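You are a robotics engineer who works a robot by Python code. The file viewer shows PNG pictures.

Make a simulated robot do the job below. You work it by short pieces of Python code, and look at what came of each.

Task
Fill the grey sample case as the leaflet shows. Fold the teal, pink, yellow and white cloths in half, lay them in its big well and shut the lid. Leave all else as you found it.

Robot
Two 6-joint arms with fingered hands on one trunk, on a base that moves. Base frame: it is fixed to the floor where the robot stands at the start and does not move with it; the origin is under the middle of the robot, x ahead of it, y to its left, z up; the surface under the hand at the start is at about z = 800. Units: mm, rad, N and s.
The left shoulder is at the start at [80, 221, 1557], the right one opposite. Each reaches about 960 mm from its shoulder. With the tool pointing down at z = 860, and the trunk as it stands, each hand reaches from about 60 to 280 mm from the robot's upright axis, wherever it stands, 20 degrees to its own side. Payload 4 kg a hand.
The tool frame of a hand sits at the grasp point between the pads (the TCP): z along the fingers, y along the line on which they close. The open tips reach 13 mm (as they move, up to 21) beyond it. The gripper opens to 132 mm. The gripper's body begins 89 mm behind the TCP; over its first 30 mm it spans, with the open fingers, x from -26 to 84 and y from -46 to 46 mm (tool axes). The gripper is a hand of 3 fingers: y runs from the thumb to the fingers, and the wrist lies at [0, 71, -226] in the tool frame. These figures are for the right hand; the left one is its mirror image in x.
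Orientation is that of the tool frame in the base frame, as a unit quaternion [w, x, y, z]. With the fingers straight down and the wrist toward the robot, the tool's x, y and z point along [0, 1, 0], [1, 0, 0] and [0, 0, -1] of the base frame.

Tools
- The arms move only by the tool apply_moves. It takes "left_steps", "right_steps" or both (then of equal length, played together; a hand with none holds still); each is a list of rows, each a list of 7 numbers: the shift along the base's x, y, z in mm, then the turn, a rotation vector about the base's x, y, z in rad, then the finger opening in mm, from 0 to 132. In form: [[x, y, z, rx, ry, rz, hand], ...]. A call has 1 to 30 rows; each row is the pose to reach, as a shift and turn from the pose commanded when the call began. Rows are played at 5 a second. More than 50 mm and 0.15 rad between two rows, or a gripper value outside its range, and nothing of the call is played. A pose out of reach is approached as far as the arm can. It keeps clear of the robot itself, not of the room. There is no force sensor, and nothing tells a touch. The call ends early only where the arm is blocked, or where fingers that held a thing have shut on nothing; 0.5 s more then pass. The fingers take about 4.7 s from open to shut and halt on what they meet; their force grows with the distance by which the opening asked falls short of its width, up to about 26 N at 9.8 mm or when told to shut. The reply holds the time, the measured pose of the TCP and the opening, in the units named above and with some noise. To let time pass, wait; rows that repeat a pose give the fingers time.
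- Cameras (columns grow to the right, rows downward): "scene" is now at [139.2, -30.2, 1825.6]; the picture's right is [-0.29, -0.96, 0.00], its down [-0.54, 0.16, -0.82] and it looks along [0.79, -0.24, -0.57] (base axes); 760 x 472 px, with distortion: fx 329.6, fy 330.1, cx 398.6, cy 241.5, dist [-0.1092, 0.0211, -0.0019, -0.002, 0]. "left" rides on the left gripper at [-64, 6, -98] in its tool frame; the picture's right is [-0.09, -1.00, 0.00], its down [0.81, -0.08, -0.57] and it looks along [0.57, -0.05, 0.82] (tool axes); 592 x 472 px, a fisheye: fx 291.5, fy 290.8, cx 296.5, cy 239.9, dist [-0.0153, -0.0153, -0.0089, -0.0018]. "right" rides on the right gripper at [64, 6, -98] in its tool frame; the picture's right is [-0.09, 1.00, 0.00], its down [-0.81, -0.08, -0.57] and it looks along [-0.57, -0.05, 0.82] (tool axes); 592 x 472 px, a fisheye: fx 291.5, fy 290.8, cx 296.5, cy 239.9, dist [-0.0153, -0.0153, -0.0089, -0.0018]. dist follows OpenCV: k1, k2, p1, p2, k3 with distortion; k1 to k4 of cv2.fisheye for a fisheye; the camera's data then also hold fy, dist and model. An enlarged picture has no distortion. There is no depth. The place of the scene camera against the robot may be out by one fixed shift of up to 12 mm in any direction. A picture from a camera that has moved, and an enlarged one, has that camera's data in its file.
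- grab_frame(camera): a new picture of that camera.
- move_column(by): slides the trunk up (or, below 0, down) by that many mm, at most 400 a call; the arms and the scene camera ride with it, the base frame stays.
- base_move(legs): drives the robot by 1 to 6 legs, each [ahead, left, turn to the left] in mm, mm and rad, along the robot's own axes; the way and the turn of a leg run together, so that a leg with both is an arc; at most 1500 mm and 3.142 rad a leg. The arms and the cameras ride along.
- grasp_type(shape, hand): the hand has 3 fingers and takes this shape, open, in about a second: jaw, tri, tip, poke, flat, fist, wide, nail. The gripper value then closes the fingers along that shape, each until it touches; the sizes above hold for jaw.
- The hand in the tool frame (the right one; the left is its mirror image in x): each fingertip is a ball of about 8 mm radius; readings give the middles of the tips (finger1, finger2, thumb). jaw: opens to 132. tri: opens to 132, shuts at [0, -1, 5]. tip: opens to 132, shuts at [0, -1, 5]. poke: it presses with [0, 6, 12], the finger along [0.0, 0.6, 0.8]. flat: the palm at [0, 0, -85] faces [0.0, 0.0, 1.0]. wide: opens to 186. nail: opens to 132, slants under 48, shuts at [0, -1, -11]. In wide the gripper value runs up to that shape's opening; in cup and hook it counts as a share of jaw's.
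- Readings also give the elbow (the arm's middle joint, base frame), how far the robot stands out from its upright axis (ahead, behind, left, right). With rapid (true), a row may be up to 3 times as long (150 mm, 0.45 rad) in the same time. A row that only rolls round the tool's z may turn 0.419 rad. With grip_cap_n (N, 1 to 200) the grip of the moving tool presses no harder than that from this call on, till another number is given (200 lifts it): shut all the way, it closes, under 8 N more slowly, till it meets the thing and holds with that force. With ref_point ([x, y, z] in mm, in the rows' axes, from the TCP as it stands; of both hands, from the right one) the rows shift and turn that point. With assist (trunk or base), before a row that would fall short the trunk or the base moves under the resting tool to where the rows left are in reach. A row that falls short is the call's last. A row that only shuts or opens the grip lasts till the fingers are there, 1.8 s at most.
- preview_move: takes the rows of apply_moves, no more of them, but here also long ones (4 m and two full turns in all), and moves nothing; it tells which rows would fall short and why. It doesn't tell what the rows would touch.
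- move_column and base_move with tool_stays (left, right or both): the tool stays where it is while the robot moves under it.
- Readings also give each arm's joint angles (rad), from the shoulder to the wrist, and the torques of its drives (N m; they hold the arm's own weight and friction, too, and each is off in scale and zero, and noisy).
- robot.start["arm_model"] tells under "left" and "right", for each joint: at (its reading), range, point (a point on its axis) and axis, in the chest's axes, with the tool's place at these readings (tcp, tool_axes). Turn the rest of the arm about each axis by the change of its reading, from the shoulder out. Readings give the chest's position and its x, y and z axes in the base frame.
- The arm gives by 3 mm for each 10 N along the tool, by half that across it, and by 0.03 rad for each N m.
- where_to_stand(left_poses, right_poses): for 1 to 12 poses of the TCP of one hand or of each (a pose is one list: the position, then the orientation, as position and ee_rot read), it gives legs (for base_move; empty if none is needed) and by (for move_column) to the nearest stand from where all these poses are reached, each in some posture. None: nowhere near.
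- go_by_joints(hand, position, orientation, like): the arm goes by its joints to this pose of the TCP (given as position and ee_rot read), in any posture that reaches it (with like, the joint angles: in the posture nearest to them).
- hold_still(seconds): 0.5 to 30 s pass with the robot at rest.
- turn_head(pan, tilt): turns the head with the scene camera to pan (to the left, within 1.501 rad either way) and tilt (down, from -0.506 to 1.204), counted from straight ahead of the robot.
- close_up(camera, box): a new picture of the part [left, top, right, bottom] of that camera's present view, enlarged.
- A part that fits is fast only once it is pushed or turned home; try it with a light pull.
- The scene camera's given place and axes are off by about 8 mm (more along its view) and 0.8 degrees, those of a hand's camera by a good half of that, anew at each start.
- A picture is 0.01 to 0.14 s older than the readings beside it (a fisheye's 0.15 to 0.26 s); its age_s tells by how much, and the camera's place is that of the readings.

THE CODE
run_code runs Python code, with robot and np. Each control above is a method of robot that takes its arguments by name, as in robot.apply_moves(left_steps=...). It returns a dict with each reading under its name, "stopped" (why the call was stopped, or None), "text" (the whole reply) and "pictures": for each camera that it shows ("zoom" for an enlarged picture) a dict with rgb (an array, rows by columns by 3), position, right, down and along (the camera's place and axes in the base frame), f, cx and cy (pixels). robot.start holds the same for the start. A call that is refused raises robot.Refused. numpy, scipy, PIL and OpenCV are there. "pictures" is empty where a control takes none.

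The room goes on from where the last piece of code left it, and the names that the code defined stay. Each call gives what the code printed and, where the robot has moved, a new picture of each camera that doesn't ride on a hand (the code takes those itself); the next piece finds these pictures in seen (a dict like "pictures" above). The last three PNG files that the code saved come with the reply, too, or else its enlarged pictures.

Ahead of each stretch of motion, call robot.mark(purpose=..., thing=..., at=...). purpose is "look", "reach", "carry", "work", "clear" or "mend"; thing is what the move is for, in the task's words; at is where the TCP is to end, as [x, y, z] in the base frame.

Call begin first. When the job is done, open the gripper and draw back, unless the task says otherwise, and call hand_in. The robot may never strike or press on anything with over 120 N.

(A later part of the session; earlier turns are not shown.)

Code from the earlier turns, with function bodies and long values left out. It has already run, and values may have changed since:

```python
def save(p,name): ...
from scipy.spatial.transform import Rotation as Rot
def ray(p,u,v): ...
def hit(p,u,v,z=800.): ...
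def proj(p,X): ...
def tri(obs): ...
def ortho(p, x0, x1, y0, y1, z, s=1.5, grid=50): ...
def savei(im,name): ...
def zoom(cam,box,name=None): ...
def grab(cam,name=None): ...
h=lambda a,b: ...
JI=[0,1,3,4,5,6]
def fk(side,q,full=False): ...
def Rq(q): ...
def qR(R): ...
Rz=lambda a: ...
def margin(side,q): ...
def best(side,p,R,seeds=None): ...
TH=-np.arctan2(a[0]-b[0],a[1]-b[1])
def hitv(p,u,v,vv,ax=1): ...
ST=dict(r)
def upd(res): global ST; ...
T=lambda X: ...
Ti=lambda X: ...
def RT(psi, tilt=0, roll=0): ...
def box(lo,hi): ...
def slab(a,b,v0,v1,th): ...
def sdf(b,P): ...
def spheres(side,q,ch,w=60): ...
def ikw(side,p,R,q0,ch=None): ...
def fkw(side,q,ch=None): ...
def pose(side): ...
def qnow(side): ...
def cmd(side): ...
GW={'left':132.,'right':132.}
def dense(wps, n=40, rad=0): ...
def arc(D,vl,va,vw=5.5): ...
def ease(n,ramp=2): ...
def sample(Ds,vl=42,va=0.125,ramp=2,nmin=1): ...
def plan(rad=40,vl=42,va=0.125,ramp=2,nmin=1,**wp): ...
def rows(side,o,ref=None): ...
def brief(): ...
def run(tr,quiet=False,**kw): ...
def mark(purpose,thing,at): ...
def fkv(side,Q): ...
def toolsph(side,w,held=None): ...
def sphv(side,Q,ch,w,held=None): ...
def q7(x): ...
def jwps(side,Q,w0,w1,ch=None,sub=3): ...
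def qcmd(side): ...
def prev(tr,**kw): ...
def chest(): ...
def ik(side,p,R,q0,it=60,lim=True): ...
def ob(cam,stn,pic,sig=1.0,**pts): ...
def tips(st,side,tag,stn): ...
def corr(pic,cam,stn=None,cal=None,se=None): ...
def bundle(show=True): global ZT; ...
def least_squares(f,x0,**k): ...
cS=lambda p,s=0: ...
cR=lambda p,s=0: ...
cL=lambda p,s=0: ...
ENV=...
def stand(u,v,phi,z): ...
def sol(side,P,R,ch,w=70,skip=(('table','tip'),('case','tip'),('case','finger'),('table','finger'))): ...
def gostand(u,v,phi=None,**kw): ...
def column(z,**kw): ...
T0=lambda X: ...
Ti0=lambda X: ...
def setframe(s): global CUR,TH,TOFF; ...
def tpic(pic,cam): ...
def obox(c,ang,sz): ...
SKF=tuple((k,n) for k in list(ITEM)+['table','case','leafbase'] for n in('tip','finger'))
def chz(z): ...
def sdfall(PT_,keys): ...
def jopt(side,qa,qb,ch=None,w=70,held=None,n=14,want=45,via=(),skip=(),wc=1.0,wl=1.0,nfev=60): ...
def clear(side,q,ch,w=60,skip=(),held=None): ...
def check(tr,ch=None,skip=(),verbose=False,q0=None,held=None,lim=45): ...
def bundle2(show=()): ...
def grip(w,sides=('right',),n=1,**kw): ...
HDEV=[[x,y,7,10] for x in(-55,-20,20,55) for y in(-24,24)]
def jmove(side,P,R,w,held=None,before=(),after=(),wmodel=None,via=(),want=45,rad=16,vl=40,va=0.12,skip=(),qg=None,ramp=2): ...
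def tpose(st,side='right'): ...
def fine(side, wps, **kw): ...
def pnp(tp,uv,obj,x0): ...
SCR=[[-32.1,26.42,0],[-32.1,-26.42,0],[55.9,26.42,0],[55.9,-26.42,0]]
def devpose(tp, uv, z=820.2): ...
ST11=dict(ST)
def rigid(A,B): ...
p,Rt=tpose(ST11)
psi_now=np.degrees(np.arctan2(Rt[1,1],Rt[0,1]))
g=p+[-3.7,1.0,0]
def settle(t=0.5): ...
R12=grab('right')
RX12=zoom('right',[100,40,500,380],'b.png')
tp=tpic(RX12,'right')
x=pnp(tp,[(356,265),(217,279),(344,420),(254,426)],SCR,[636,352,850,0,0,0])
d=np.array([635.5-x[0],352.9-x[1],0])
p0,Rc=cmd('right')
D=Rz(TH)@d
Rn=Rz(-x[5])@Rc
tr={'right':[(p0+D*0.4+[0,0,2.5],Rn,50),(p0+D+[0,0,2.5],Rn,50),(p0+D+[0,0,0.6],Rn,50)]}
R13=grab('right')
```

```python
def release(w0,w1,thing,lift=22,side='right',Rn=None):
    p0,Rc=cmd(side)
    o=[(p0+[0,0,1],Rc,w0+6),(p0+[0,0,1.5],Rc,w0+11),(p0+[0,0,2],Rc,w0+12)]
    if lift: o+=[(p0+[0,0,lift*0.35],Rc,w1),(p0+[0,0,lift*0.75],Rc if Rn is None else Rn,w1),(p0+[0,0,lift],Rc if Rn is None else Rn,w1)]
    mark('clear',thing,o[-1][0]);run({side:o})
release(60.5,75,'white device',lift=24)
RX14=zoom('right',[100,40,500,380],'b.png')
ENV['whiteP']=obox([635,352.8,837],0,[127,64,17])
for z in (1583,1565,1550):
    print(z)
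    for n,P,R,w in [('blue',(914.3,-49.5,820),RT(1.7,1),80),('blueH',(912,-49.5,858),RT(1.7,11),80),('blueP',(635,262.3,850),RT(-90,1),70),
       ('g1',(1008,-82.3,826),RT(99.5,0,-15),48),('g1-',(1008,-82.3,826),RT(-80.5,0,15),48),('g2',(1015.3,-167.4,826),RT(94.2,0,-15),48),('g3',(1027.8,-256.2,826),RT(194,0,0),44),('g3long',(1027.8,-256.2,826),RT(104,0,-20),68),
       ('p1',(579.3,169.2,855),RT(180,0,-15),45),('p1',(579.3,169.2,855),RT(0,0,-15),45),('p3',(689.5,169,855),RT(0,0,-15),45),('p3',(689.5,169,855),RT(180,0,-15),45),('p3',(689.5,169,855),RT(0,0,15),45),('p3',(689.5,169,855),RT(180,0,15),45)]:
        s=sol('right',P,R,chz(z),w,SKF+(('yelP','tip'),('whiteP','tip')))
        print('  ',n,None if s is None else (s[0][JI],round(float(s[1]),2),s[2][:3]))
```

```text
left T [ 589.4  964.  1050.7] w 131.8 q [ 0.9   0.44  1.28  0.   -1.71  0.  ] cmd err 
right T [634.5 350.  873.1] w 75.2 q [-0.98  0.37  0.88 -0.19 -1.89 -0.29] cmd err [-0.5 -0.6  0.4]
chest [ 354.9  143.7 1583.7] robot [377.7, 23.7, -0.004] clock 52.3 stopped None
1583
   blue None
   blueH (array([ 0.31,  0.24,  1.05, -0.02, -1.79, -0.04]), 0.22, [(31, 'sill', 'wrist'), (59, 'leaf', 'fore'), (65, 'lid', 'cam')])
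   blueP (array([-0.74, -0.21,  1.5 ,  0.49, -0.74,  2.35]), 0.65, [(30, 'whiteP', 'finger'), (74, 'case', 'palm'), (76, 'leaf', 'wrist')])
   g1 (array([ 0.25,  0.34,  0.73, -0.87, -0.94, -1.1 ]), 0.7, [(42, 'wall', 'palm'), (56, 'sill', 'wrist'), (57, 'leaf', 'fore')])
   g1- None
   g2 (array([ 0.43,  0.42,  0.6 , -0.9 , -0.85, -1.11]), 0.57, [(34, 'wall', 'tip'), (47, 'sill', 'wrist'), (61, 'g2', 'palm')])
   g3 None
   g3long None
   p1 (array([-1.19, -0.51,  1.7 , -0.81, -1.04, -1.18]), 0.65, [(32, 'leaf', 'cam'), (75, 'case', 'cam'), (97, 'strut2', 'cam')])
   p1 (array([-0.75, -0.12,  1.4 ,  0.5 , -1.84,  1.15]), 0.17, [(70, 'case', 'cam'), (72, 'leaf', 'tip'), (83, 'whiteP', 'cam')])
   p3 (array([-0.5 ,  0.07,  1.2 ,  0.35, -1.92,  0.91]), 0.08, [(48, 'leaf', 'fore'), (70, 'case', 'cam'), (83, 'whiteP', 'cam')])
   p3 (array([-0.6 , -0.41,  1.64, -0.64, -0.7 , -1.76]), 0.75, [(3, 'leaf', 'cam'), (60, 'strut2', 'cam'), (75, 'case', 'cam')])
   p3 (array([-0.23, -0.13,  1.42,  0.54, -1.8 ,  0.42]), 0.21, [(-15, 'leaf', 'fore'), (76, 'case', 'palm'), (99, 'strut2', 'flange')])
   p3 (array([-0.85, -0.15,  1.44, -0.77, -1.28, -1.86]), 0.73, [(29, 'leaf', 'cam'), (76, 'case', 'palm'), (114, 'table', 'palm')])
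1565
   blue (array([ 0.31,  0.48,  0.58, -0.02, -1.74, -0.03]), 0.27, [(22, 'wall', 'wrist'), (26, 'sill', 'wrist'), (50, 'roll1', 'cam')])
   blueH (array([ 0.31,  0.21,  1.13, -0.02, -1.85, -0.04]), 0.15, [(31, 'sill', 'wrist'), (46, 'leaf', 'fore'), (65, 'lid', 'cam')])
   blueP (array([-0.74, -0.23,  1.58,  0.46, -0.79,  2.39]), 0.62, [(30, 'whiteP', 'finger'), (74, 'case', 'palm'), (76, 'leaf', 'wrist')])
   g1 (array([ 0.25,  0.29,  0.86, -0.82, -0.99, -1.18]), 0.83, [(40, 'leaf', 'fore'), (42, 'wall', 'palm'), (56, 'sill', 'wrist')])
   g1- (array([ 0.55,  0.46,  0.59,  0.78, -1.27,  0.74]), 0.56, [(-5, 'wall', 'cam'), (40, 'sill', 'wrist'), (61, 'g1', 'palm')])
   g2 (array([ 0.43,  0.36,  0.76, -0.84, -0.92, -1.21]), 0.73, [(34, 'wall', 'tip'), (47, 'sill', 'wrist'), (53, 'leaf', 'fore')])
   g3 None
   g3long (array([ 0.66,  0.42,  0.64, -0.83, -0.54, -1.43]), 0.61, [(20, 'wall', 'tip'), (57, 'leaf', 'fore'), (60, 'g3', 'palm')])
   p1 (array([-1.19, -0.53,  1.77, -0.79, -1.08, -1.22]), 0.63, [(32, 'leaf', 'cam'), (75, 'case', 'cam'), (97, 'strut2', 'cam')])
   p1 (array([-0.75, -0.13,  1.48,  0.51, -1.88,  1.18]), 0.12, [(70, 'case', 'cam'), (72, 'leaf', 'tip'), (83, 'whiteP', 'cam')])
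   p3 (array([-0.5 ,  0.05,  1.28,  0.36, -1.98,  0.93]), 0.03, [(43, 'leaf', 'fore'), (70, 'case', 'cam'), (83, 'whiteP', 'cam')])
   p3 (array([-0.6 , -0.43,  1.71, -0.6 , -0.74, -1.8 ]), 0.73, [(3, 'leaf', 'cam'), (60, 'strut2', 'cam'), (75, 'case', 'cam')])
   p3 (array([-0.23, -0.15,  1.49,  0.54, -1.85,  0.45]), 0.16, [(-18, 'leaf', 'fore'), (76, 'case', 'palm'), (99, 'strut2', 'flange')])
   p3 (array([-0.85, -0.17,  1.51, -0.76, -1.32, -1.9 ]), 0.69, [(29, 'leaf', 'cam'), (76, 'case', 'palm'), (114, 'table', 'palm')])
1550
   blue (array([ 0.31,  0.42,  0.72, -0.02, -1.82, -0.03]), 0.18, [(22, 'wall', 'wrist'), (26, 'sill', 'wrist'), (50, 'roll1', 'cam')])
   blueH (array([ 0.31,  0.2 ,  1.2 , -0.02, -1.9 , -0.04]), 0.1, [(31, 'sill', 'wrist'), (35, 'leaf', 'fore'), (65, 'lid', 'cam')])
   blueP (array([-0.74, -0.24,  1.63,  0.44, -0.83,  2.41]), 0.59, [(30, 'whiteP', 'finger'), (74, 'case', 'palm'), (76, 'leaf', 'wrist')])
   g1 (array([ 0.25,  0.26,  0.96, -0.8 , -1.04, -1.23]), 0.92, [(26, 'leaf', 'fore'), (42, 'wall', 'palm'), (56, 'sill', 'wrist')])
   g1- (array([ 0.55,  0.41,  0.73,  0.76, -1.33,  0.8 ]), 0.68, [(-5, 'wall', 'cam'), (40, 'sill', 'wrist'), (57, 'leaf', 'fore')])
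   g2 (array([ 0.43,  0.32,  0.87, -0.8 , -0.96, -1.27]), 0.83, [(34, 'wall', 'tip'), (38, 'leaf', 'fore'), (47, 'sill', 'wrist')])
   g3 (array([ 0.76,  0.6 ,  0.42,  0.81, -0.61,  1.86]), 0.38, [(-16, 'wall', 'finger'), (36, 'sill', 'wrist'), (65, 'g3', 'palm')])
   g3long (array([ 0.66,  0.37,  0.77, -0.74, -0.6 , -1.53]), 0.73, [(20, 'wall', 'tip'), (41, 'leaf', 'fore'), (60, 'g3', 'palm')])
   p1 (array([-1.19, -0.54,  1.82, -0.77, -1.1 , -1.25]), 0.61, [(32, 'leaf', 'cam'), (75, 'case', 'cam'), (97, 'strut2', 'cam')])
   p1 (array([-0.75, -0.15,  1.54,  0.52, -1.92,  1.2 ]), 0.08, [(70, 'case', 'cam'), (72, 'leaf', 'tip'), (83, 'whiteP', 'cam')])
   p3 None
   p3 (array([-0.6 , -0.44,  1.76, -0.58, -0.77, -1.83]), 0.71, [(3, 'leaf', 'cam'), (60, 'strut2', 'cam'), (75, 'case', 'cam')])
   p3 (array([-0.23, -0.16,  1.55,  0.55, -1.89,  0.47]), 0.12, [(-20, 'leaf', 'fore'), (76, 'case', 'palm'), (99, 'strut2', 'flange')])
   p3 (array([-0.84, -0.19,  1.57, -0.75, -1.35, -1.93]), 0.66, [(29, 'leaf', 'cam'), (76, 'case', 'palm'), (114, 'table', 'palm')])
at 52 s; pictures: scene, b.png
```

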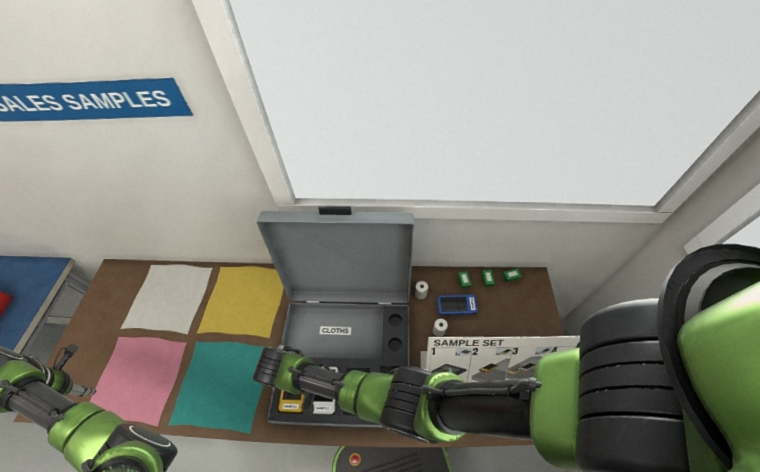

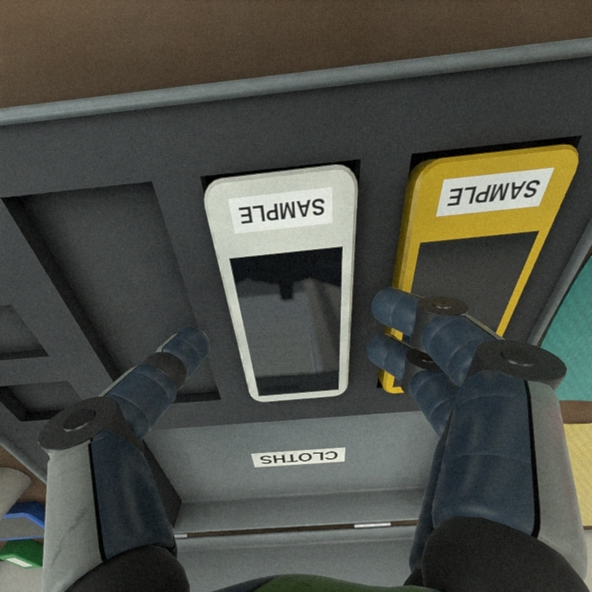

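```python
pnp(tpic(RX14,'right'),[(343,247),(231,259),(338,389),(258,393)],SCR,[636,352,846,0,0,0])
ENV['blue']=obox([914.6,-49.3,812],1.7,[64,127,17])
p=T(cmd('right')[0])
tr=jmove('right',(912,-49.5,882),RT(1.7,16),82,vl=42,va=0.125,before=[((p[0]+6,p[1]-3,884),RT(89,3),75)])
print(np.array([T(o[0]) for o in tr['right']]).round(0))
```

```text
pnp pos [634.2 352.7 845.6] rot deg [1.7 1.  0.1] res 0.9
goal [ 0.32  0.14  1.24 -0.02 -1.81 -0.04] 0.2
right 19 rows; ikerr 0.000 margin 0.09 maxdq 0.19 q [ 0.32  0.14  1.24 -0.02 -1.81 -0.04] {'case': (25, 'tip', 0), 'whiteP': (26, 'tip', 0), 'yelP': (30, 'tip', 0), 'leaf': (41, 'palm', 8), 'lid': (39, 'tip', 11), 'roll2': (40, 'tip', 17), 'blue': (38, 'tip', 18)}
every row is in reach
right fingertips at the last pose, as now bent (base frame): [[899.0, -326.0, 891.0], [892.0, -349.0, 891.0], [810.0, -313.0, 866.0]]
[[ 642.  348.  882.]
 [ 659.  343.  891.]
 [ 686.  330.  908.]
 [ 714.  310.  931.]
 [ 738.  287.  955.]
 [ 760.  261.  979.]
 [ 780.  232. 1002.]
 [ 798.  201. 1022.]
 [ 814.  166. 1037.]
 [ 827.  132. 1045.]
 [ 837.  100. 1044.]
 [ 846.   71. 1037.]
 [ 857.   45. 1022.]
 [ 870.   21. 1000.]
 [ 882.   -0.  973.]
 [ 894.  -19.  944.]
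 [ 904.  -35.  913.]
 [ 910.  -45.  892.]
 [ 912.  -50.  882.]]
at 52 s; pictures: scene
```

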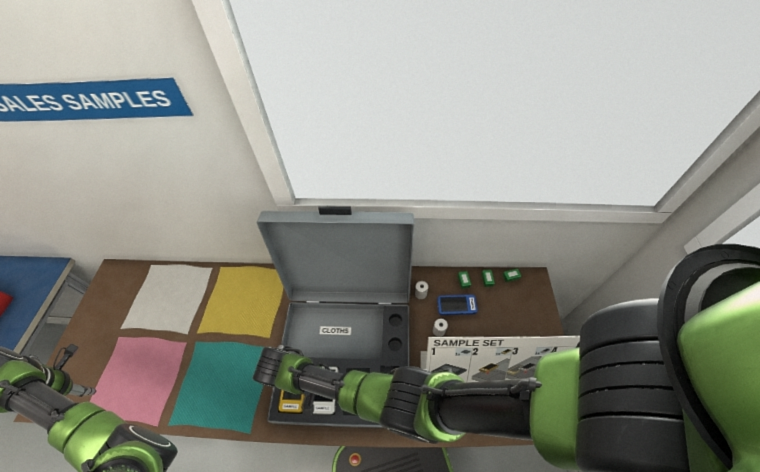

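```python
mark('reach','blue device',Ti([912,-49.5,859]))
run(tr,quiet=True)
column(1560);brief()
R15=grab('right','a.png');ST15=dict(ST)
RX15=zoom('right',[100,40,500,380],'b.png')
```

```text
left T [ 589.9  964.3 1028. ] w 131.8 q [ 0.9   0.44  1.27  0.   -1.71  0.  ] cmd err 
right T [912.  -50.  860.2] w 81.4 q [ 0.31  0.14  1.26 -0.02 -1.82 -0.04] cmd err 
chest [ 356.   142.1 1559.2] robot [377.7, 23.7, -0.004] clock 57.4 stopped None
at 57 s; pictures: scene, a.png, b.png
```

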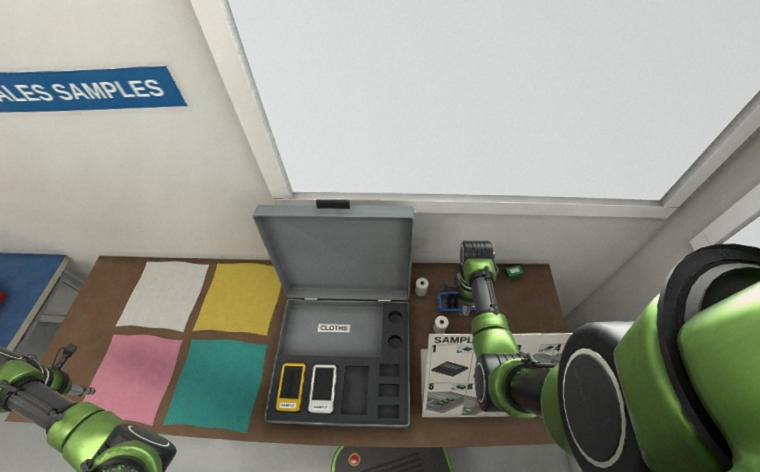

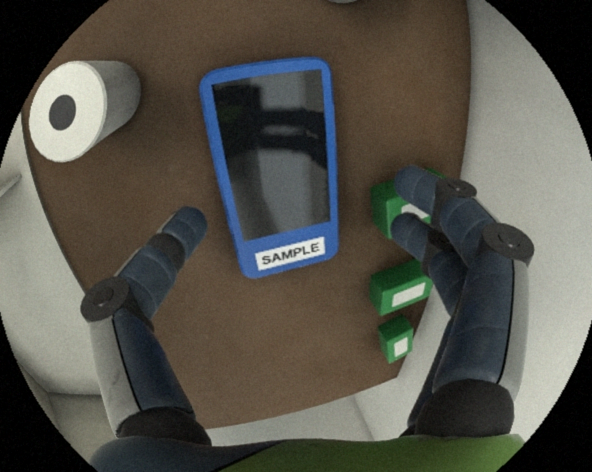

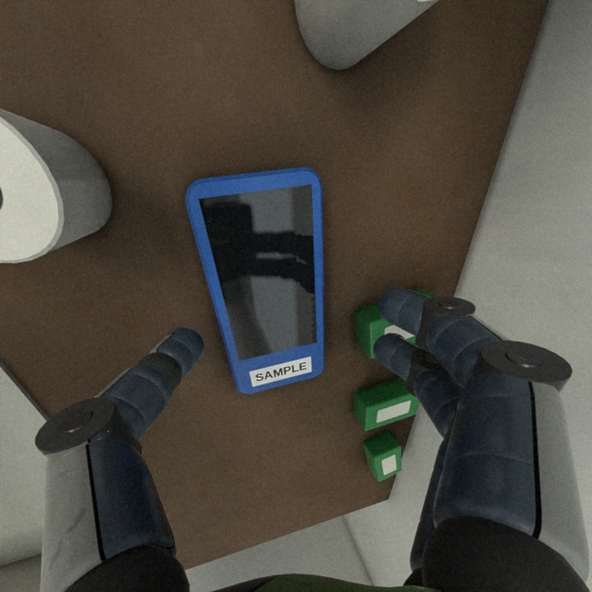

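```python
cen,a=devpose(tpic(RX15,'right'),[(314,342),(241,359),(312,185),(199,200)]);psi=a+90
tr=fine('right',[((cen[0]-1,cen[1],838),RT(psi,4),76),((cen[0]-0.7,cen[1],819.6),RT(psi,1),75)],vl=13,va=0.06)
check(tr)
mark('reach','blue device',tr['right'][-1][0])
run(tr)
grip(50,grip_cap_n=20)
R16=grab('right');ST16=dict(ST)
RX16=zoom('right',[100,40,500,380],'b.png')
```

```text
len 86.4 wid 50.9 cen [914.5 -48.7 820.2] label dir -88.11
track err [0. 0. 0.] [0. 0. 0.]
right 6 rows; ikerr 0.000 margin 0.15 maxdq 0.16 q [ 0.31  0.45  0.65 -0.02 -1.78 -0.03] {'blue': (4, 'tip', 5), 'table': (2, 'tip', 5), 'g1': (11, 'tip', 5), 'leaf': (35, 'fore', 0), 'roll2': (34, 'finger', 4), 'sill': (19, 'wrist', 3), 'wall': (23, 'wrist', 5)}
left T [ 589.6  963.8 1027.7] w 131.8 q [ 0.9   0.44  1.27  0.   -1.71  0.  ] cmd err 
right T [913.4 -48.8 818.3] w 74.9 q [ 0.3   0.45  0.64 -0.02 -1.77 -0.03] cmd err [-0.4 -0.2 -1.3]
chest [ 356.1  141.9 1559.3] robot [377.7, 23.7, -0.004] clock 59.2 stopped None
right width 60.5 [[11.2, 39.2, 5.3], [-12.1, 38.9, 4.8], [0.2, -37.9, 3.6]] [913.7 -49.  818.1]
at 60 s; pictures: scene, b.png
```

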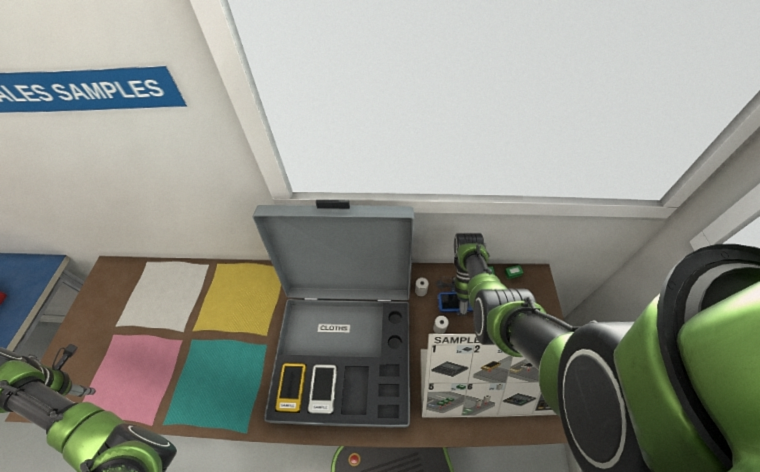

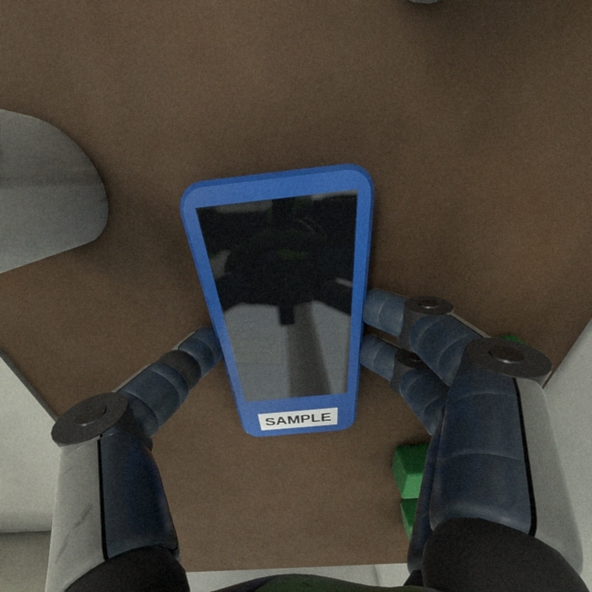

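```python
cen,a=devpose(tpic(RX16,'right'),[(347,395),(244,403),(358,193),(195,208)])
p,Rt=tpose(ST16);off=Rt.T@(cen-p);print('offset in tool',off,'tool x dir',np.degrees(np.arctan2(Rt[1,0],Rt[0,0])),a+180)
ENV.pop('blue')
tr=jmove('right',(635.2-off[0],262.4+off[1],866),RT(-90,1),50,held=HDEV,wmodel=64,before=[((p[0]-1,p[1],836),RT(psi,4),50),((p[0]-4,p[1],862),RT(psi,11),50)],vl=41,va=0.125,ramp=3,after=[((635.2-off[0],262.4+off[1],860),RT(-90,1),50)])
print(np.array([T(o[0]) for o in tr['right']]).round(0))
```

```text
len 89.3 wid 53.8 cen [914.2 -50.5 820.2] label dir -88.28
offset in tool [-1.58  0.49 -2.09] tool x dir 91.73724736424042 91.72271500211231
goal [-0.75 -0.24  1.65  0.43 -0.85  2.43] 0.58
right 27 rows; ikerr 0.000 margin 0.12 maxdq 0.20 q [-0.75 -0.24  1.63  0.44 -0.83  2.42] {'table': (8, 'held', 0), 'sill': (22, 'wrist', 0), 'g1': (24, 'tip', 0), 'roll2': (29, 'held', 1), 'wall': (31, 'wrist', 0), 'roll1': (34, 'held', 0), 'lid': (39, 'cam', 18), 'leaf': (41, 'fore', 3), 'case': (1, 'held', 26), 'whiteP': (18, 'tip', 26)}
every row is in reach
right fingertips at the last pose, as now bent (base frame): [[685.0, 16.0, 855.0], [662.0, 24.0, 855.0], [697.0, 93.0, 854.0]]
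[[913. -49. 829.]
 [912. -49. 845.]
 [911. -50. 863.]
 [914. -53. 871.]
 [916. -56. 879.]
 [916. -58. 887.]
 [915. -58. 895.]
 [913. -57. 902.]
 [909. -55. 909.]
 [903. -52. 915.]
 [897. -47. 921.]
 [889. -42. 927.]
 [881. -34. 931.]
 [871. -26. 935.]
 [860. -15. 939.]
 [847.  -2. 941.]
 [833.  14. 943.]
 [815.  38. 943.]
 [792.  71. 940.]
 [772. 105. 934.]
 [750. 138. 925.]
 [726. 170. 914.]
 [701. 199. 901.]
 [675. 227. 886.]
 [655. 246. 875.]
 [641. 259. 867.]
 [637. 263. 860.]]
at 60 s; pictures: scene
```

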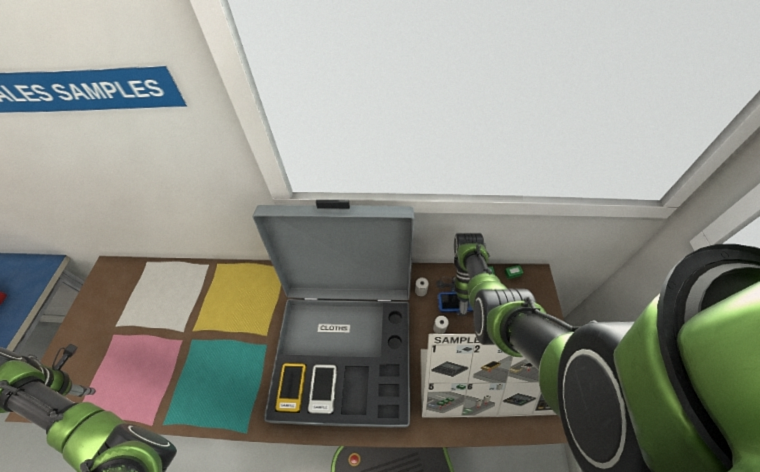

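```python
mark('carry','blue device',tr['right'][-1][0])
run(tr,quiet=True);settle();brief()
R17=grab('right');ST17=dict(ST)
RX17=zoom('right',[100,40,500,380],'b.png')
savei(ortho(tpic(R17,'right'),540,740,130,400,835.3,s=4,grid=10),'a.png')
Y17=zoom('scene',[310,350,410,430],'c.png')
```

```text
STOPPED clock: 64.8
left_position: [854.9, 739.3, 1027.3]
left_ee_rot: [0.112, 0.31, 0.887, 0.322]
left_width: 131.8
left_shape: jaw
left_fingertips: [[-12.1, 74.1, 5.9], [12.4, 74.7, 4.7], [0.1, -75.3, 3.9]]
left_joint angles: [0.901, 0.442, 0.0, 1.271, 0.0, -1.71, 0.003]
left_joint torques: [-0.83, 25.08, 2.71, 9.14, -0.06, 0.48, -0.14]
left_elbow: [581.0, 398.0, 1237.0]
right_position: [759.6, -111.6, 928.2]
right_ee_rot: [0.114, 0.945, -0.296, -0.077]
right_width: 50.4
right_shape: jaw
right_fingertips: [[12.6, 33.8, 4.7], [-11.7, 32.7, 4.8], [-0.5, -34.4, 4.2]]
right_joint angles: [-0.208, -0.171, 0.0, 1.796, 0.356, -1.36, 2.379]
right_joint torques: [0.52, 4.88, 0.55, 9.33, 0.21, 0.0, -0.48]
right_elbow: [430.9, -200.0, 1183.0]
right joints allow a turn about the tool's z of: [0.524, -1.047]
trunk travel left (down, up): [-812.0, 28.0]
robot x, y, heading: [377.7, 23.7, -0.004]
stands out: [530.0, 290.0, 780.0, 300.0]
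chest position: [380.7, 28.2, 1559.3]
chest axes: [[1.0, -0.0055, -0.0017], [0.0055, 1.0, -0.0014], [0.0017, 0.0014, 1.0]]
head pan, tilt: [-0.293, 0.981]
stopped in row 21 (right hand): the held thing left the tool; the commanded pose is now the measured one
left T [ 589.6  964.1 1027.2] w 131.8 q [ 0.9   0.44  1.27  0.   -1.71  0.  ] cmd err 
right T [758.6 124.7 928.1] w 50.4 q [-0.2  -0.17  1.8   0.36 -1.36  2.38] cmd err 
chest [ 354.9  142.3 1559.3] robot [377.7, 23.7, -0.004] clock 65.4 stopped None
at 65 s; pictures: scene, b.png, a.png, c.png
```

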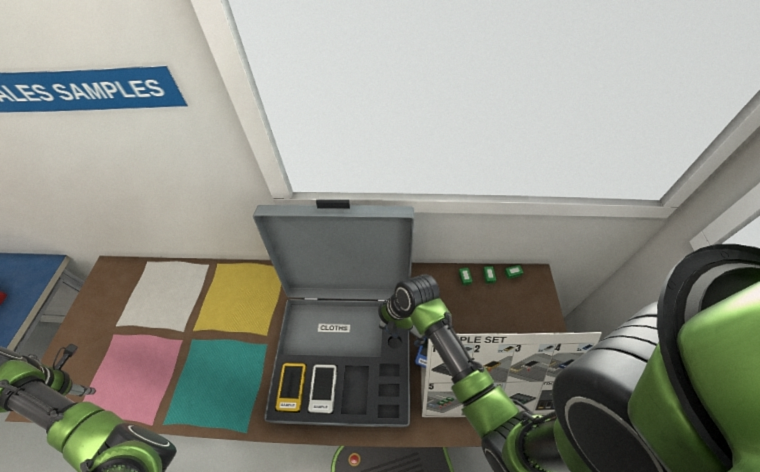

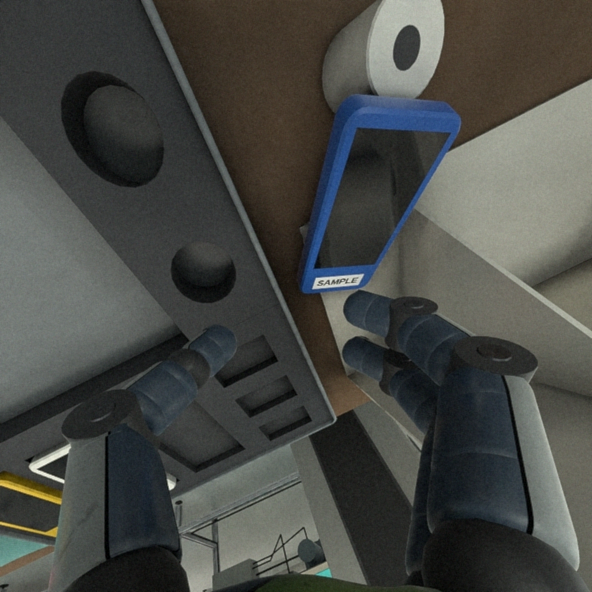

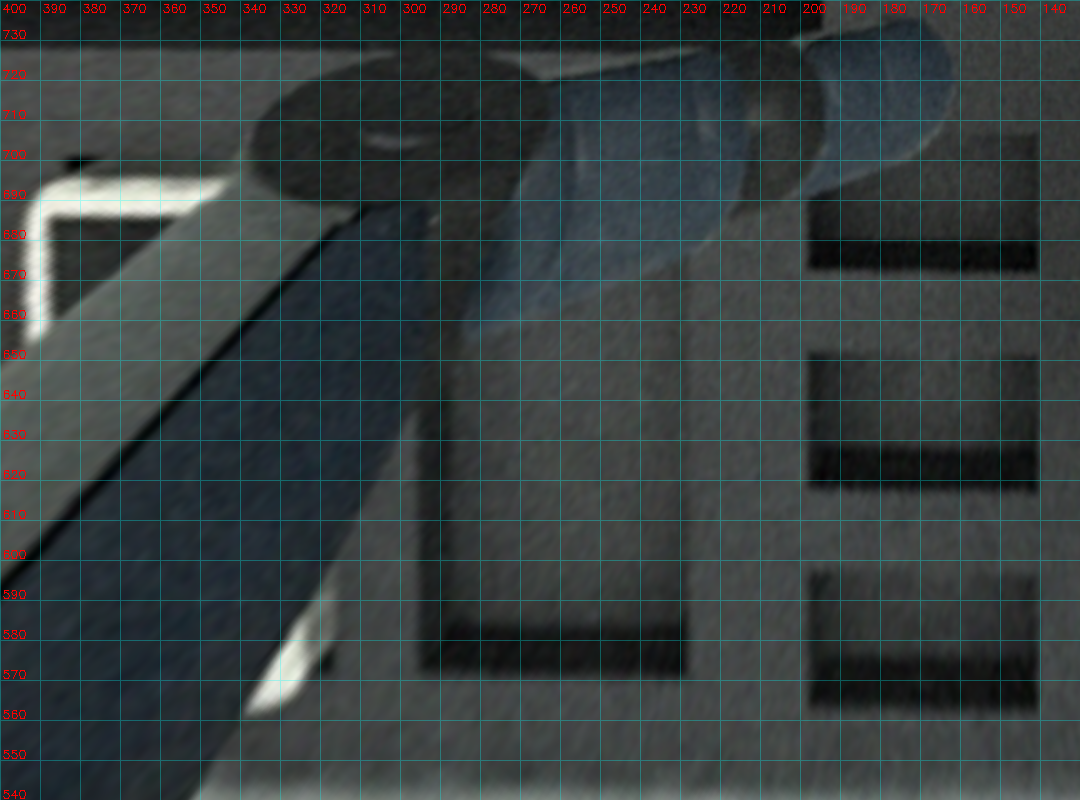

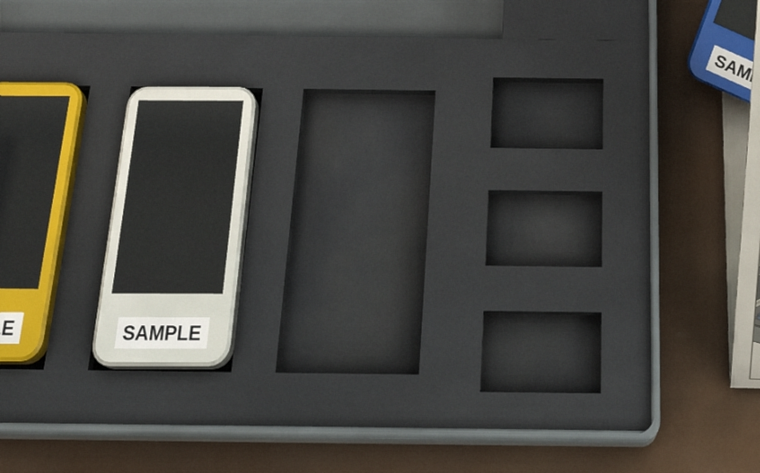

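```python
GW['right']=50.4
save(R17,'a.png')
RX18=zoom('right',[270,20,470,260],'b.png')
Y18=zoom('scene',[385,270,475,380],'c.png')
```

```text
at 65 s; pictures: a.png, b.png, c.png
```

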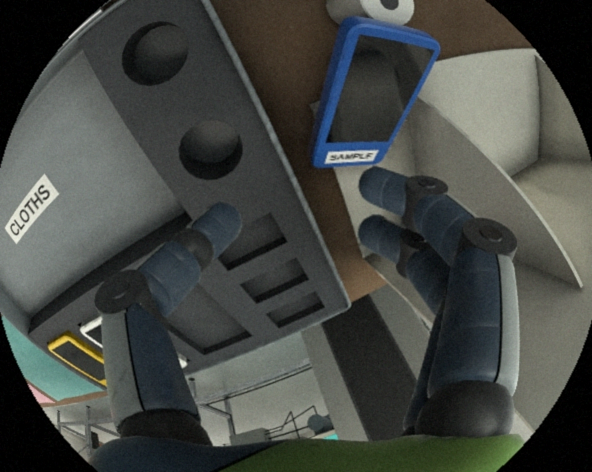

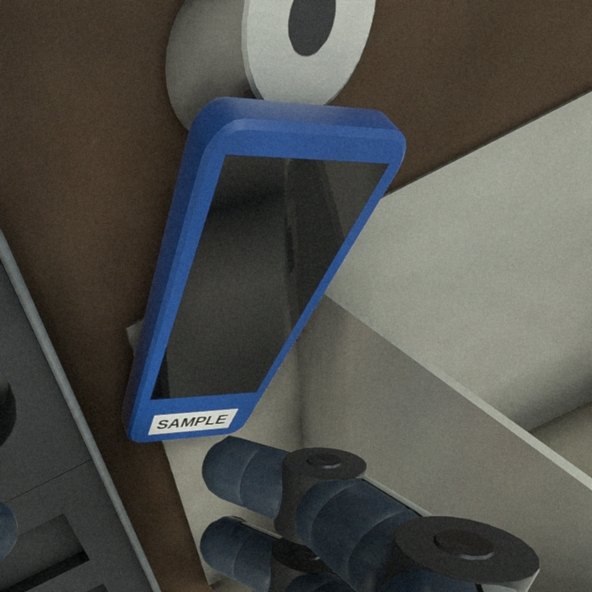

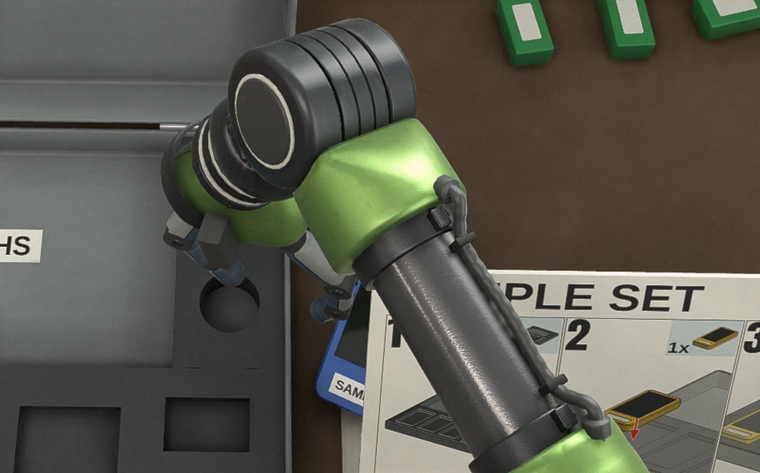

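```python
tp=tpic(RX18,'right')
# device +x away from label, +y to the left as seen with label near
LAB=[[-55.5,22,0],[-55.5,-22,0],[-42.5,22,0],[-42.5,-22,0]]
x=pnp(tp,[(152,399),(257,391),(225,155),(390,165)],SCR,[780,50,850,0,-0.5,-0.3])
Rb=Rot.from_rotvec(x[3:]).as_matrix();print(Rb, np.degrees(Rot.from_matrix(Rb).as_euler('ZYX')))
for c_ in [(-63,32,0),(-63,-32,0),(63,32,0),(63,-32,0),(-63,32,-17),(-63,-32,-17),(63,32,-17),(63,-32,-17)]: print(c_,(x[:3]+Rb@c_).round(0))
print('roll',hit(tp,312,22,859.2))
print('plate',hit(tp,127,328,806),hit(tp,590,95,806))
ts=tpic(Y18,'scene');print('leaf TL',hit(ts,372,270,1066), 'label corner',proj(ts,[x[:3]+Rb@np.array(l) for l in LAB]))
```

```text
pnp pos [754.9  46.1 850.3] rot deg [ -6.8 -26.4 -22.3] res 1.0
[[ 0.82  0.39 -0.41]
 [-0.34  0.92  0.2 ]
 [ 0.45 -0.02  0.89]] [-22.29 -27.03  -1.6 ]
(-63, 32, 0) [715.  97. 821.]
(-63, -32, 0) [690.  38. 822.]
(63, 32, 0) [819.  54. 878.]
(63, -32, 0) [794.  -5. 880.]
(-63, 32, -17) [722.  93. 806.]
(-63, -32, -17) [697.  35. 807.]
(63, 32, -17) [826.  51. 863.]
(63, -32, -17) [801.  -8. 865.]
roll [826.95  14.09 859.2 ]
plate [761.01  74.99 806.  ] [ 758.74 -155.37  806.  ]
leaf TL [ 718.46   76.66 1066.  ] label corner [[329.98 387.6 ]
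 [389.59 413.82]
 [336.42 369.53]
 [396.03 395.51]]
at 65 s; pictures: none, as the robot has not moved
```

```python
t17=tpic(R17,'right')
def hitp(p,u,v,val,ax):
    o,d=ray(p,u,v);return o+d*(val-o[ax])/d[ax]
print('foot',hit(tpic(R15,'right'),20,177,806),'edge at v=-14',[hitp(t17,u,v,-14,1).round(0) for u,v in((583,287),(520,190),(417,95))])
Xb=x.copy()
ENV['blueF']=(Xb[:3]+Rb@[0,0,-8.5],Rb,np.array([63.2,32,8.5]))
ENV['roll2']=obox([827.3,14.2,831],0,[38,38,56])
def Rgr(sgn,mis):
    # tool y = sgn*device y; tool z = device -z leaned by mis toward vertical
    y=sgn*Rb[:,1];z=-(Rb[:,2]*np.cos(np.radians(mis))+Rb[:,0]*np.sin(np.radians(mis)))
    return Rz(TH)@np.stack([np.cross(y,z),y,z],1)
for side in('left','right'):
  for off in(15,30,42):
    for mis in(8,14,20):
        R=Rgr(1,mis);P=Xb[:3]+Rb@[off,0,-7]-(Rz(-TH)@R)[:,2]*4.5
        s=sol(side,P,R,chest(),80,(('blueF','tip'),))
        print(side,off,mis,None if s is None else (s[0][JI],round(float(s[1]),2),s[2][:4]))
```

```text
foot [753.62  -8.38 806.  ] edge at v=-14 [array([ 683.,  -14., 1009.]), array([706., -14., 933.]), array([740., -14., 819.])]
left 15 8 (array([-0.88,  0.22,  1.06,  0.81, -0.99,  1.26]), 0.99, [(-15, 'leaf', 'flange'), (10, 'strut2', 'tip'), (12, 'case', 'tip'), (27, 'blueF', 'finger')])
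left 15 14 (array([-0.87,  0.29,  0.99,  0.79, -1.07,  1.33]), 0.94, [(-5, 'leaf', 'flange'), (10, 'strut2', 'tip'), (12, 'case', 'tip'), (25, 'blueF', 'finger')])
left 15 20 (array([-0.86,  0.37,  0.88,  0.78, -1.14,  1.38]), 0.84, [(3, 'leaf', 'flange'), (10, 'strut2', 'tip'), (12, 'case', 'tip'), (23, 'blueF', 'finger')])
left 30 8 (array([-0.87,  0.26,  1.03,  0.81, -1.  ,  1.27]), 0.99, [(-9, 'leaf', 'flange'), (19, 'case', 'tip'), (23, 'strut2', 'tip'), (27, 'blueF', 'finger')])
left 30 14 (array([-0.87,  0.32,  0.95,  0.79, -1.08,  1.33]), 0.92, [(-1, 'leaf', 'flange'), (19, 'case', 'tip'), (23, 'strut2', 'tip'), (25, 'blueF', 'finger')])
left 30 20 (array([-0.86,  0.41,  0.84,  0.78, -1.14,  1.38]), 0.8, [(11, 'leaf', 'flange'), (20, 'case', 'tip'), (23, 'blueF', 'finger'), (23, 'strut2', 'tip')])
left 42 8 (array([-0.87,  0.28,  1.01,  0.81, -1.01,  1.27]), 0.98, [(-5, 'leaf', 'flange'), (25, 'case', 'tip'), (27, 'blueF', 'finger'), (28, 'roll2', 'tip')])
left 42 14 (array([-0.86,  0.36,  0.92,  0.79, -1.08,  1.33]), 0.89, [(4, 'leaf', 'flange'), (25, 'blueF', 'finger'), (25, 'case', 'tip'), (28, 'roll2', 'tip')])
left 42 20 (array([-0.85,  0.44,  0.8 ,  0.78, -1.14,  1.37]), 0.77, [(19, 'leaf', 'flange'), (23, 'blueF', 'finger'), (26, 'case', 'tip'), (28, 'roll2', 'tip')])
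right 15 8 (array([-0.36, -0.17,  1.51, -0.59, -1.86, -0.4 ]), 0.15, [(-15, 'leaf', 'flange'), (10, 'strut2', 'tip'), (12, 'case', 'tip'), (27, 'blueF', 'finger')])
right 15 14 (array([-0.3 , -0.15,  1.51, -0.55, -1.88, -0.52]), 0.13, [(-10, 'leaf', 'fore'), (10, 'strut2', 'tip'), (12, 'case', 'tip'), (25, 'blueF', 'finger')])
right 15 20 (array([-0.24, -0.11,  1.49, -0.51, -1.9 , -0.62]), 0.1, [(-12, 'leaf', 'fore'), (10, 'strut2', 'tip'), (12, 'case', 'tip'), (23, 'blueF', 'finger')])
right 30 8 (array([-0.32, -0.16,  1.52, -0.61, -1.86, -0.45]), 0.15, [(-9, 'leaf', 'flange'), (19, 'case', 'tip'), (23, 'strut2', 'tip'), (27, 'blueF', 'finger')])
right 30 14 (array([-0.26, -0.13,  1.51, -0.57, -1.88, -0.56]), 0.13, [(-10, 'leaf', 'fore'), (19, 'case', 'tip'), (23, 'strut2', 'tip'), (25, 'blueF', 'finger')])
right 30 20 (array([-0.2 , -0.1 ,  1.49, -0.53, -1.9 , -0.66]), 0.1, [(-5, 'leaf', 'fore'), (20, 'case', 'tip'), (23, 'blueF', 'finger'), (23, 'strut2', 'tip')])
right 42 8 (array([-0.3 , -0.15,  1.53, -0.63, -1.85, -0.48]), 0.15, [(-7, 'leaf', 'fore'), (25, 'case', 'tip'), (27, 'blueF', 'finger'), (28, 'roll2', 'tip')])
right 42 14 (array([-0.24, -0.12,  1.52, -0.59, -1.88, -0.59]), 0.13, [(-7, 'leaf', 'fore'), (25, 'blueF', 'finger'), (25, 'case', 'tip'), (28, 'roll2', 'tip')])
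right 42 20 (array([-0.18, -0.08,  1.49, -0.55, -1.91, -0.69]), 0.1, [(0, 'leaf', 'fore'), (23, 'blueF', 'finger'), (26, 'case', 'tip'), (28, 'roll2', 'tip')])
at 65 s; pictures: none, as the robot has not moved
```

```python
ENV['strut2']=slab([750,807],[683,1009],-17,-8,6)
def grp(off,mis,tilt=0):
    R=Rgr(1,mis)@Rot.from_euler('X',-np.radians(tilt)).as_matrix();return Xb[:3]+Rb@[off,0,-7.5]-(Rz(-TH)@R)[:,2]*4.7,R
for off,mis,tilt in[(38,17,0),(38,17,-1),(40,18,-1)]:
    P,R=grp(off,mis,tilt);s=sol('left',P,R,chest(),80,(('blueF','tip'),));print(P,s[0][JI],s[1],s[2][:4])
Pg,Rg=grp(38,17,0)
Rh=Rgr(1,28);Ph=Pg+np.array([4,0,44]);sL=sol('left',Ph,Rh,chest(),84,());print(sL[0][JI],sL[1],sL[2][:4])
PhR,RhR=np.array([1008,-167.4,868]),RT(94.2,0,-22);sR=sol('right',PhR,RhR,chest(),48,());print(sR[0][JI],sR[1],sR[2][:4])
def armgap(tr,q0=None):
    ch=chest();q={s:qnow(s) for s in('left','right')};out=[]
    n=len(next(iter(tr.values())))
    for i in range(n):
        S={}
        for s in q:
            w=GW[s]
            if s in tr: p,R,w=tr[s][i];q[s]=ikw(s,p,R,q[s],ch)[0]
            P,r,N,_,_=sphv(s,q[s][None],ch,w);S[s]=(P[0],r,N)
        D=np.linalg.norm(S['left'][0][:,None]-S['right'][0][None],axis=2)-S['left'][1][:,None]-S['right'][1][None]
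        a,b=np.unravel_index(D.argmin(),D.shape);out.append((int(D.min()),i,S['left'][2][a],S['right'][2][b]))
    print('arm gap',min(out))
QL=jopt('left',qcmd('left'),sL[0],w=110);QR=jopt('right',qcmd('right'),sR[0],w=50)
wl=jwps('left',QL,132,84);wl[-1]=(Ti(Ph),Rh,84);wr=jwps('right',QR,50.4,48);wr[-1]=(Ti(PhR),RhR,48)
tr=plan(rad=16,vl=44,va=0.14,left=wl,right=wr);check(tr);armgap(tr);prev(tr)
print(np.array([np.r_[T(a[0]),T(b[0])] for a,b in zip(tr['left'],tr['right'])]).round(0))
```

```text
[788.59  32.15 865.53] [-0.86  0.39  0.88  0.79 -1.11  1.35] 0.8422799377667567 [(9, 'leaf', 'flange'), (24, 'blueF', 'finger'), (24, 'case', 'tip'), (25, 'strut2', 'finger')]
[788.62  32.23 865.52] [-0.85  0.39  0.87  0.81 -1.12  1.34] 0.8365439044638213 [(11, 'leaf', 'flange'), (23, 'blueF', 'finger'), (23, 'case', 'tip'), (25, 'strut2', 'finger')]
[790.34  31.52 866.45] [-0.85  0.41  0.85  0.81 -1.13  1.34] 0.8102198103405294 [(15, 'leaf', 'flange'), (23, 'blueF', 'finger'), (24, 'case', 'tip'), (27, 'strut2', 'tip')]
[-0.84  0.5   0.85  0.75 -1.33  1.53] 0.6812866491927807 [(23, 'blueF', 'tip'), (26, 'leaf', 'flange'), (41, 'strut2', 'tip'), (49, 'lid', 'wrist')]
[ 0.44  0.17  1.15 -0.77 -0.96 -1.3 ] 1.0449654130234447 [(28, 'g2', 'tip'), (28, 'leaf', 'fore'), (39, 'g1', 'tip'), (40, 'g3', 'tip')]
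left 28 rows; ikerr 0.000 margin 0.15 maxdq 0.09 q [-0.84  0.5   0.85  0.75 -1.33  1.53] {'lid': (38, 'cam', 24), 'leaf': (26, 'flange', 26), 'strut2': (41, 'tip', 26), 'blueF': (23, 'tip', 27)}
right 28 rows; ikerr 0.000 margin 0.16 maxdq 0.19 q [ 0.44  0.17  1.15 -0.77 -0.96 -1.3 ] {'leaf': (28, 'fore', 27), 'lid': (43, 'cam', 8), 'wall': (41, 'tip', 25), 'g1': (39, 'tip', 26), 'g2': (28, 'tip', 27), 'g3': (40, 'tip', 27)}
arm gap (45, 27, 'flange', 'fore')
right hand would fall short: row 25, 26, 27, 28 (row 25: joint 6 at its end (1 is at the shoulder); short by 3.0 mm and 1.571 rad; another posture of the arm reaches the last pose; with assist the robot looks for a place from which the rows are in reach)
left fingertips at the last pose, as now bent (base frame): [[822.0, -162.0, 903.0], [803.0, -146.0, 903.0], [715.0, -267.0, 907.0]]
right fingertips at the last pose, as now bent (base frame): [[907.0, -432.0, 859.0], [929.0, -437.0, 868.0], [902.0, -499.0, 864.0]]
[[ 594.  953. 1023.  762.  123.  930.]
 [ 604.  932. 1015.  769.  120.  935.]
 [ 617.  899. 1003.  779.  116.  942.]
 [ 630.  866.  992.  790.  111.  948.]
 [ 643.  832.  982.  800.  107.  955.]
 [ 655.  798.  973.  811.  102.  961.]
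 [ 666.  763.  964.  822.   96.  967.]
 [ 677.  728.  956.  834.   90.  972.]
 [ 687.  693.  948.  845.   83.  977.]
 [ 697.  658.  941.  857.   74.  980.]
 [ 707.  622.  935.  868.   64.  982.]
 [ 715.  586.  929.  879.   52.  981.]
 [ 723.  550.  925.  890.   39.  979.]
 [ 731.  514.  920.  901.   25.  976.]
 [ 738.  477.  917.  913.    9.  971.]
 [ 744.  440.  914.  924.   -7.  964.]
 [ 750.  403.  912.  936.  -24.  957.]
 [ 755.  366.  910.  946.  -41.  949.]
 [ 760.  329.  909.  956.  -58.  941.]
 [ 765.  292.  908.  966.  -74.  932.]
 [ 769.  255.  907.  974.  -89.  924.]
 [ 774.  218.  907.  981. -104.  915.]
 [ 778.  181.  907.  988. -118.  906.]
 [ 782.  144.  907.  994. -131.  897.]
 [ 786.  107.  908.  999. -144.  887.]
 [ 790.   69.  908. 1004. -156.  878.]
 [ 792.   45.  909. 1007. -164.  871.]
 [ 793.   32.  910. 1008. -167.  868.]]
at 65 s; pictures: scene
```

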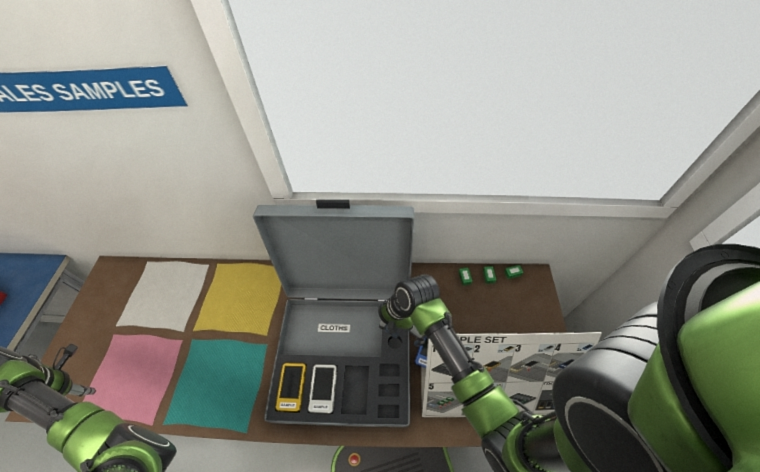

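```python
def rows(side,o,ref=None):
    p0,R0_=ref or cmd(side);out=[];last=np.zeros(3)
    for p,R,w in o:
        rv=Rot.from_matrix(R@R0_.T).as_rotvec();a=np.linalg.norm(rv)
        if a>1e-6:
            alt=rv/a*(a-2*np.pi)
            if np.linalg.norm(alt-last)<np.linalg.norm(rv-last): rv=alt
        last=rv;out.append([float(x) for x in np.r_[p-p0,rv,round(min(132,max(0,w)),2)]])
    return out
prev(tr)
r_=np.array(rows('right',tr['right']));print(np.linalg.norm(np.diff(r_[:,3:6],axis=0),axis=1).max())
```

```text
every row is in reach
left fingertips at the last pose, as now bent (base frame): [[822.0, -162.0, 903.0], [803.0, -146.0, 903.0], [715.0, -267.0, 907.0]]
right fingertips at the last pose, as now bent (base frame): [[907.0, -432.0, 859.0], [929.0, -437.0, 868.0], [902.0, -499.0, 864.0]]
0.1500867917488206
at 65 s; pictures: scene
```

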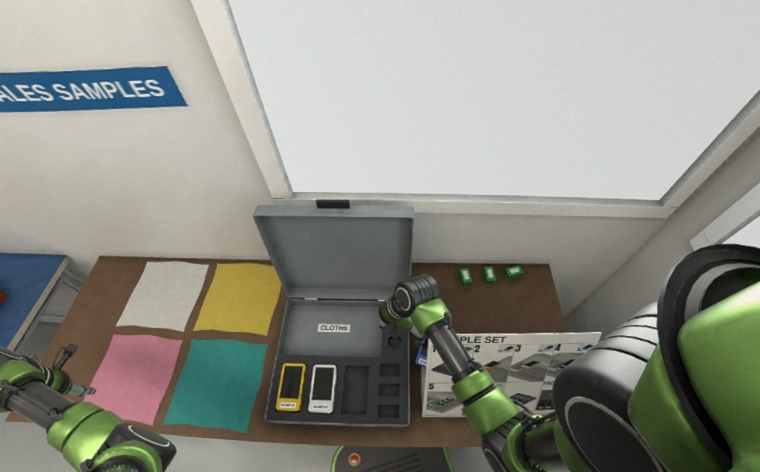

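```python
tr=plan(rad=16,vl=42,va=0.133,left=wl,right=wr);print(len(tr['left']));armgap(tr)
mark('mend','blue device',Ti(Ph))
run(tr,quiet=True);settle();brief()
L19=grab('left','a.png');ST19=dict(ST)
LX19=zoom('left',[100,40,500,380],'b.png')
R19=grab('right','c.png')
```

```text
29
arm gap (45, 28, 'flange', 'fore')
left T [793.   32.3 909.2] w 84.6 q [-0.84  0.49  0.87  0.74 -1.33  1.53] cmd err [ 0.4  0.1 -0.3]
right T [1008.3 -167.4  867.8] w 48.6 q [ 0.43  0.17  1.16 -0.77 -0.97 -1.3 ] cmd err [ 0.3  0.  -0.2]
chest [ 356.9  138.4 1559.3] robot [377.7, 23.7, -0.004] clock 73.1 stopped None
at 73 s; pictures: scene, a.png, b.png, c.png
```

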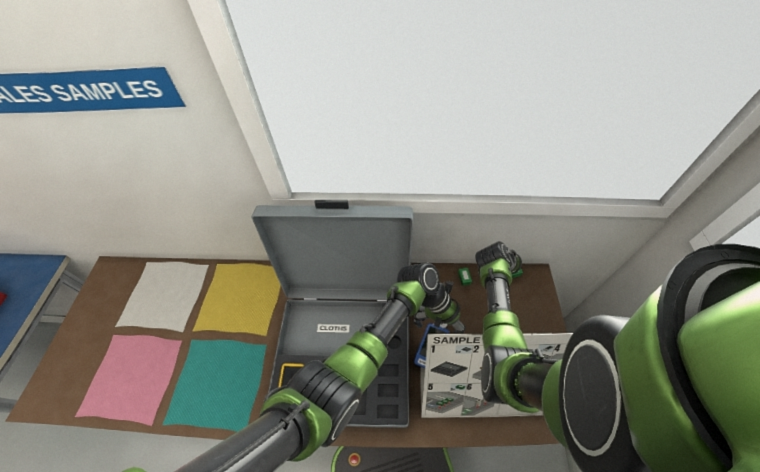

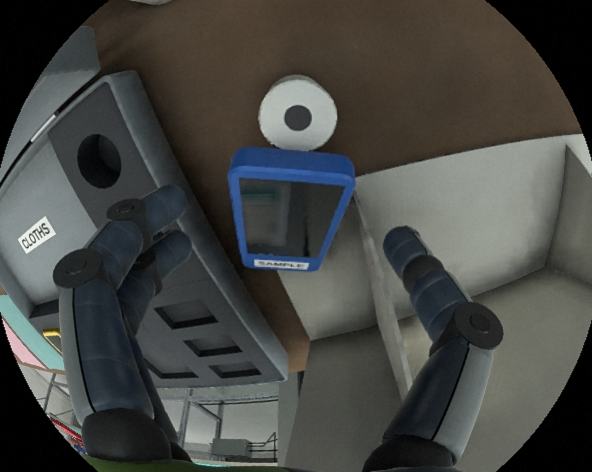

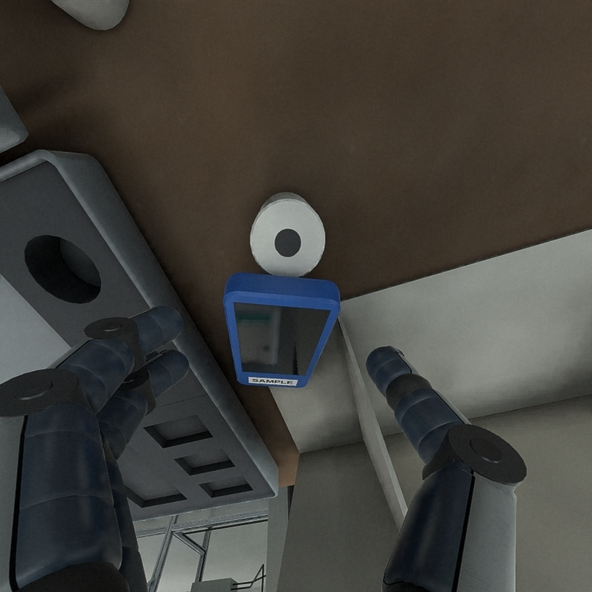

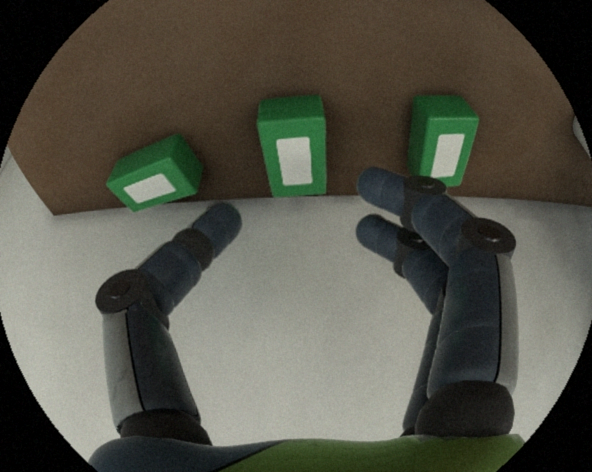

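```python
LA=zoom('left',[200,90,390,290],'a.png')
LB=zoom('left',[130,270,300,400],'b.png')
YA=zoom('scene',[385,255,475,380],'c.png')
```

```text
at 73 s; pictures: a.png, b.png, c.png
```

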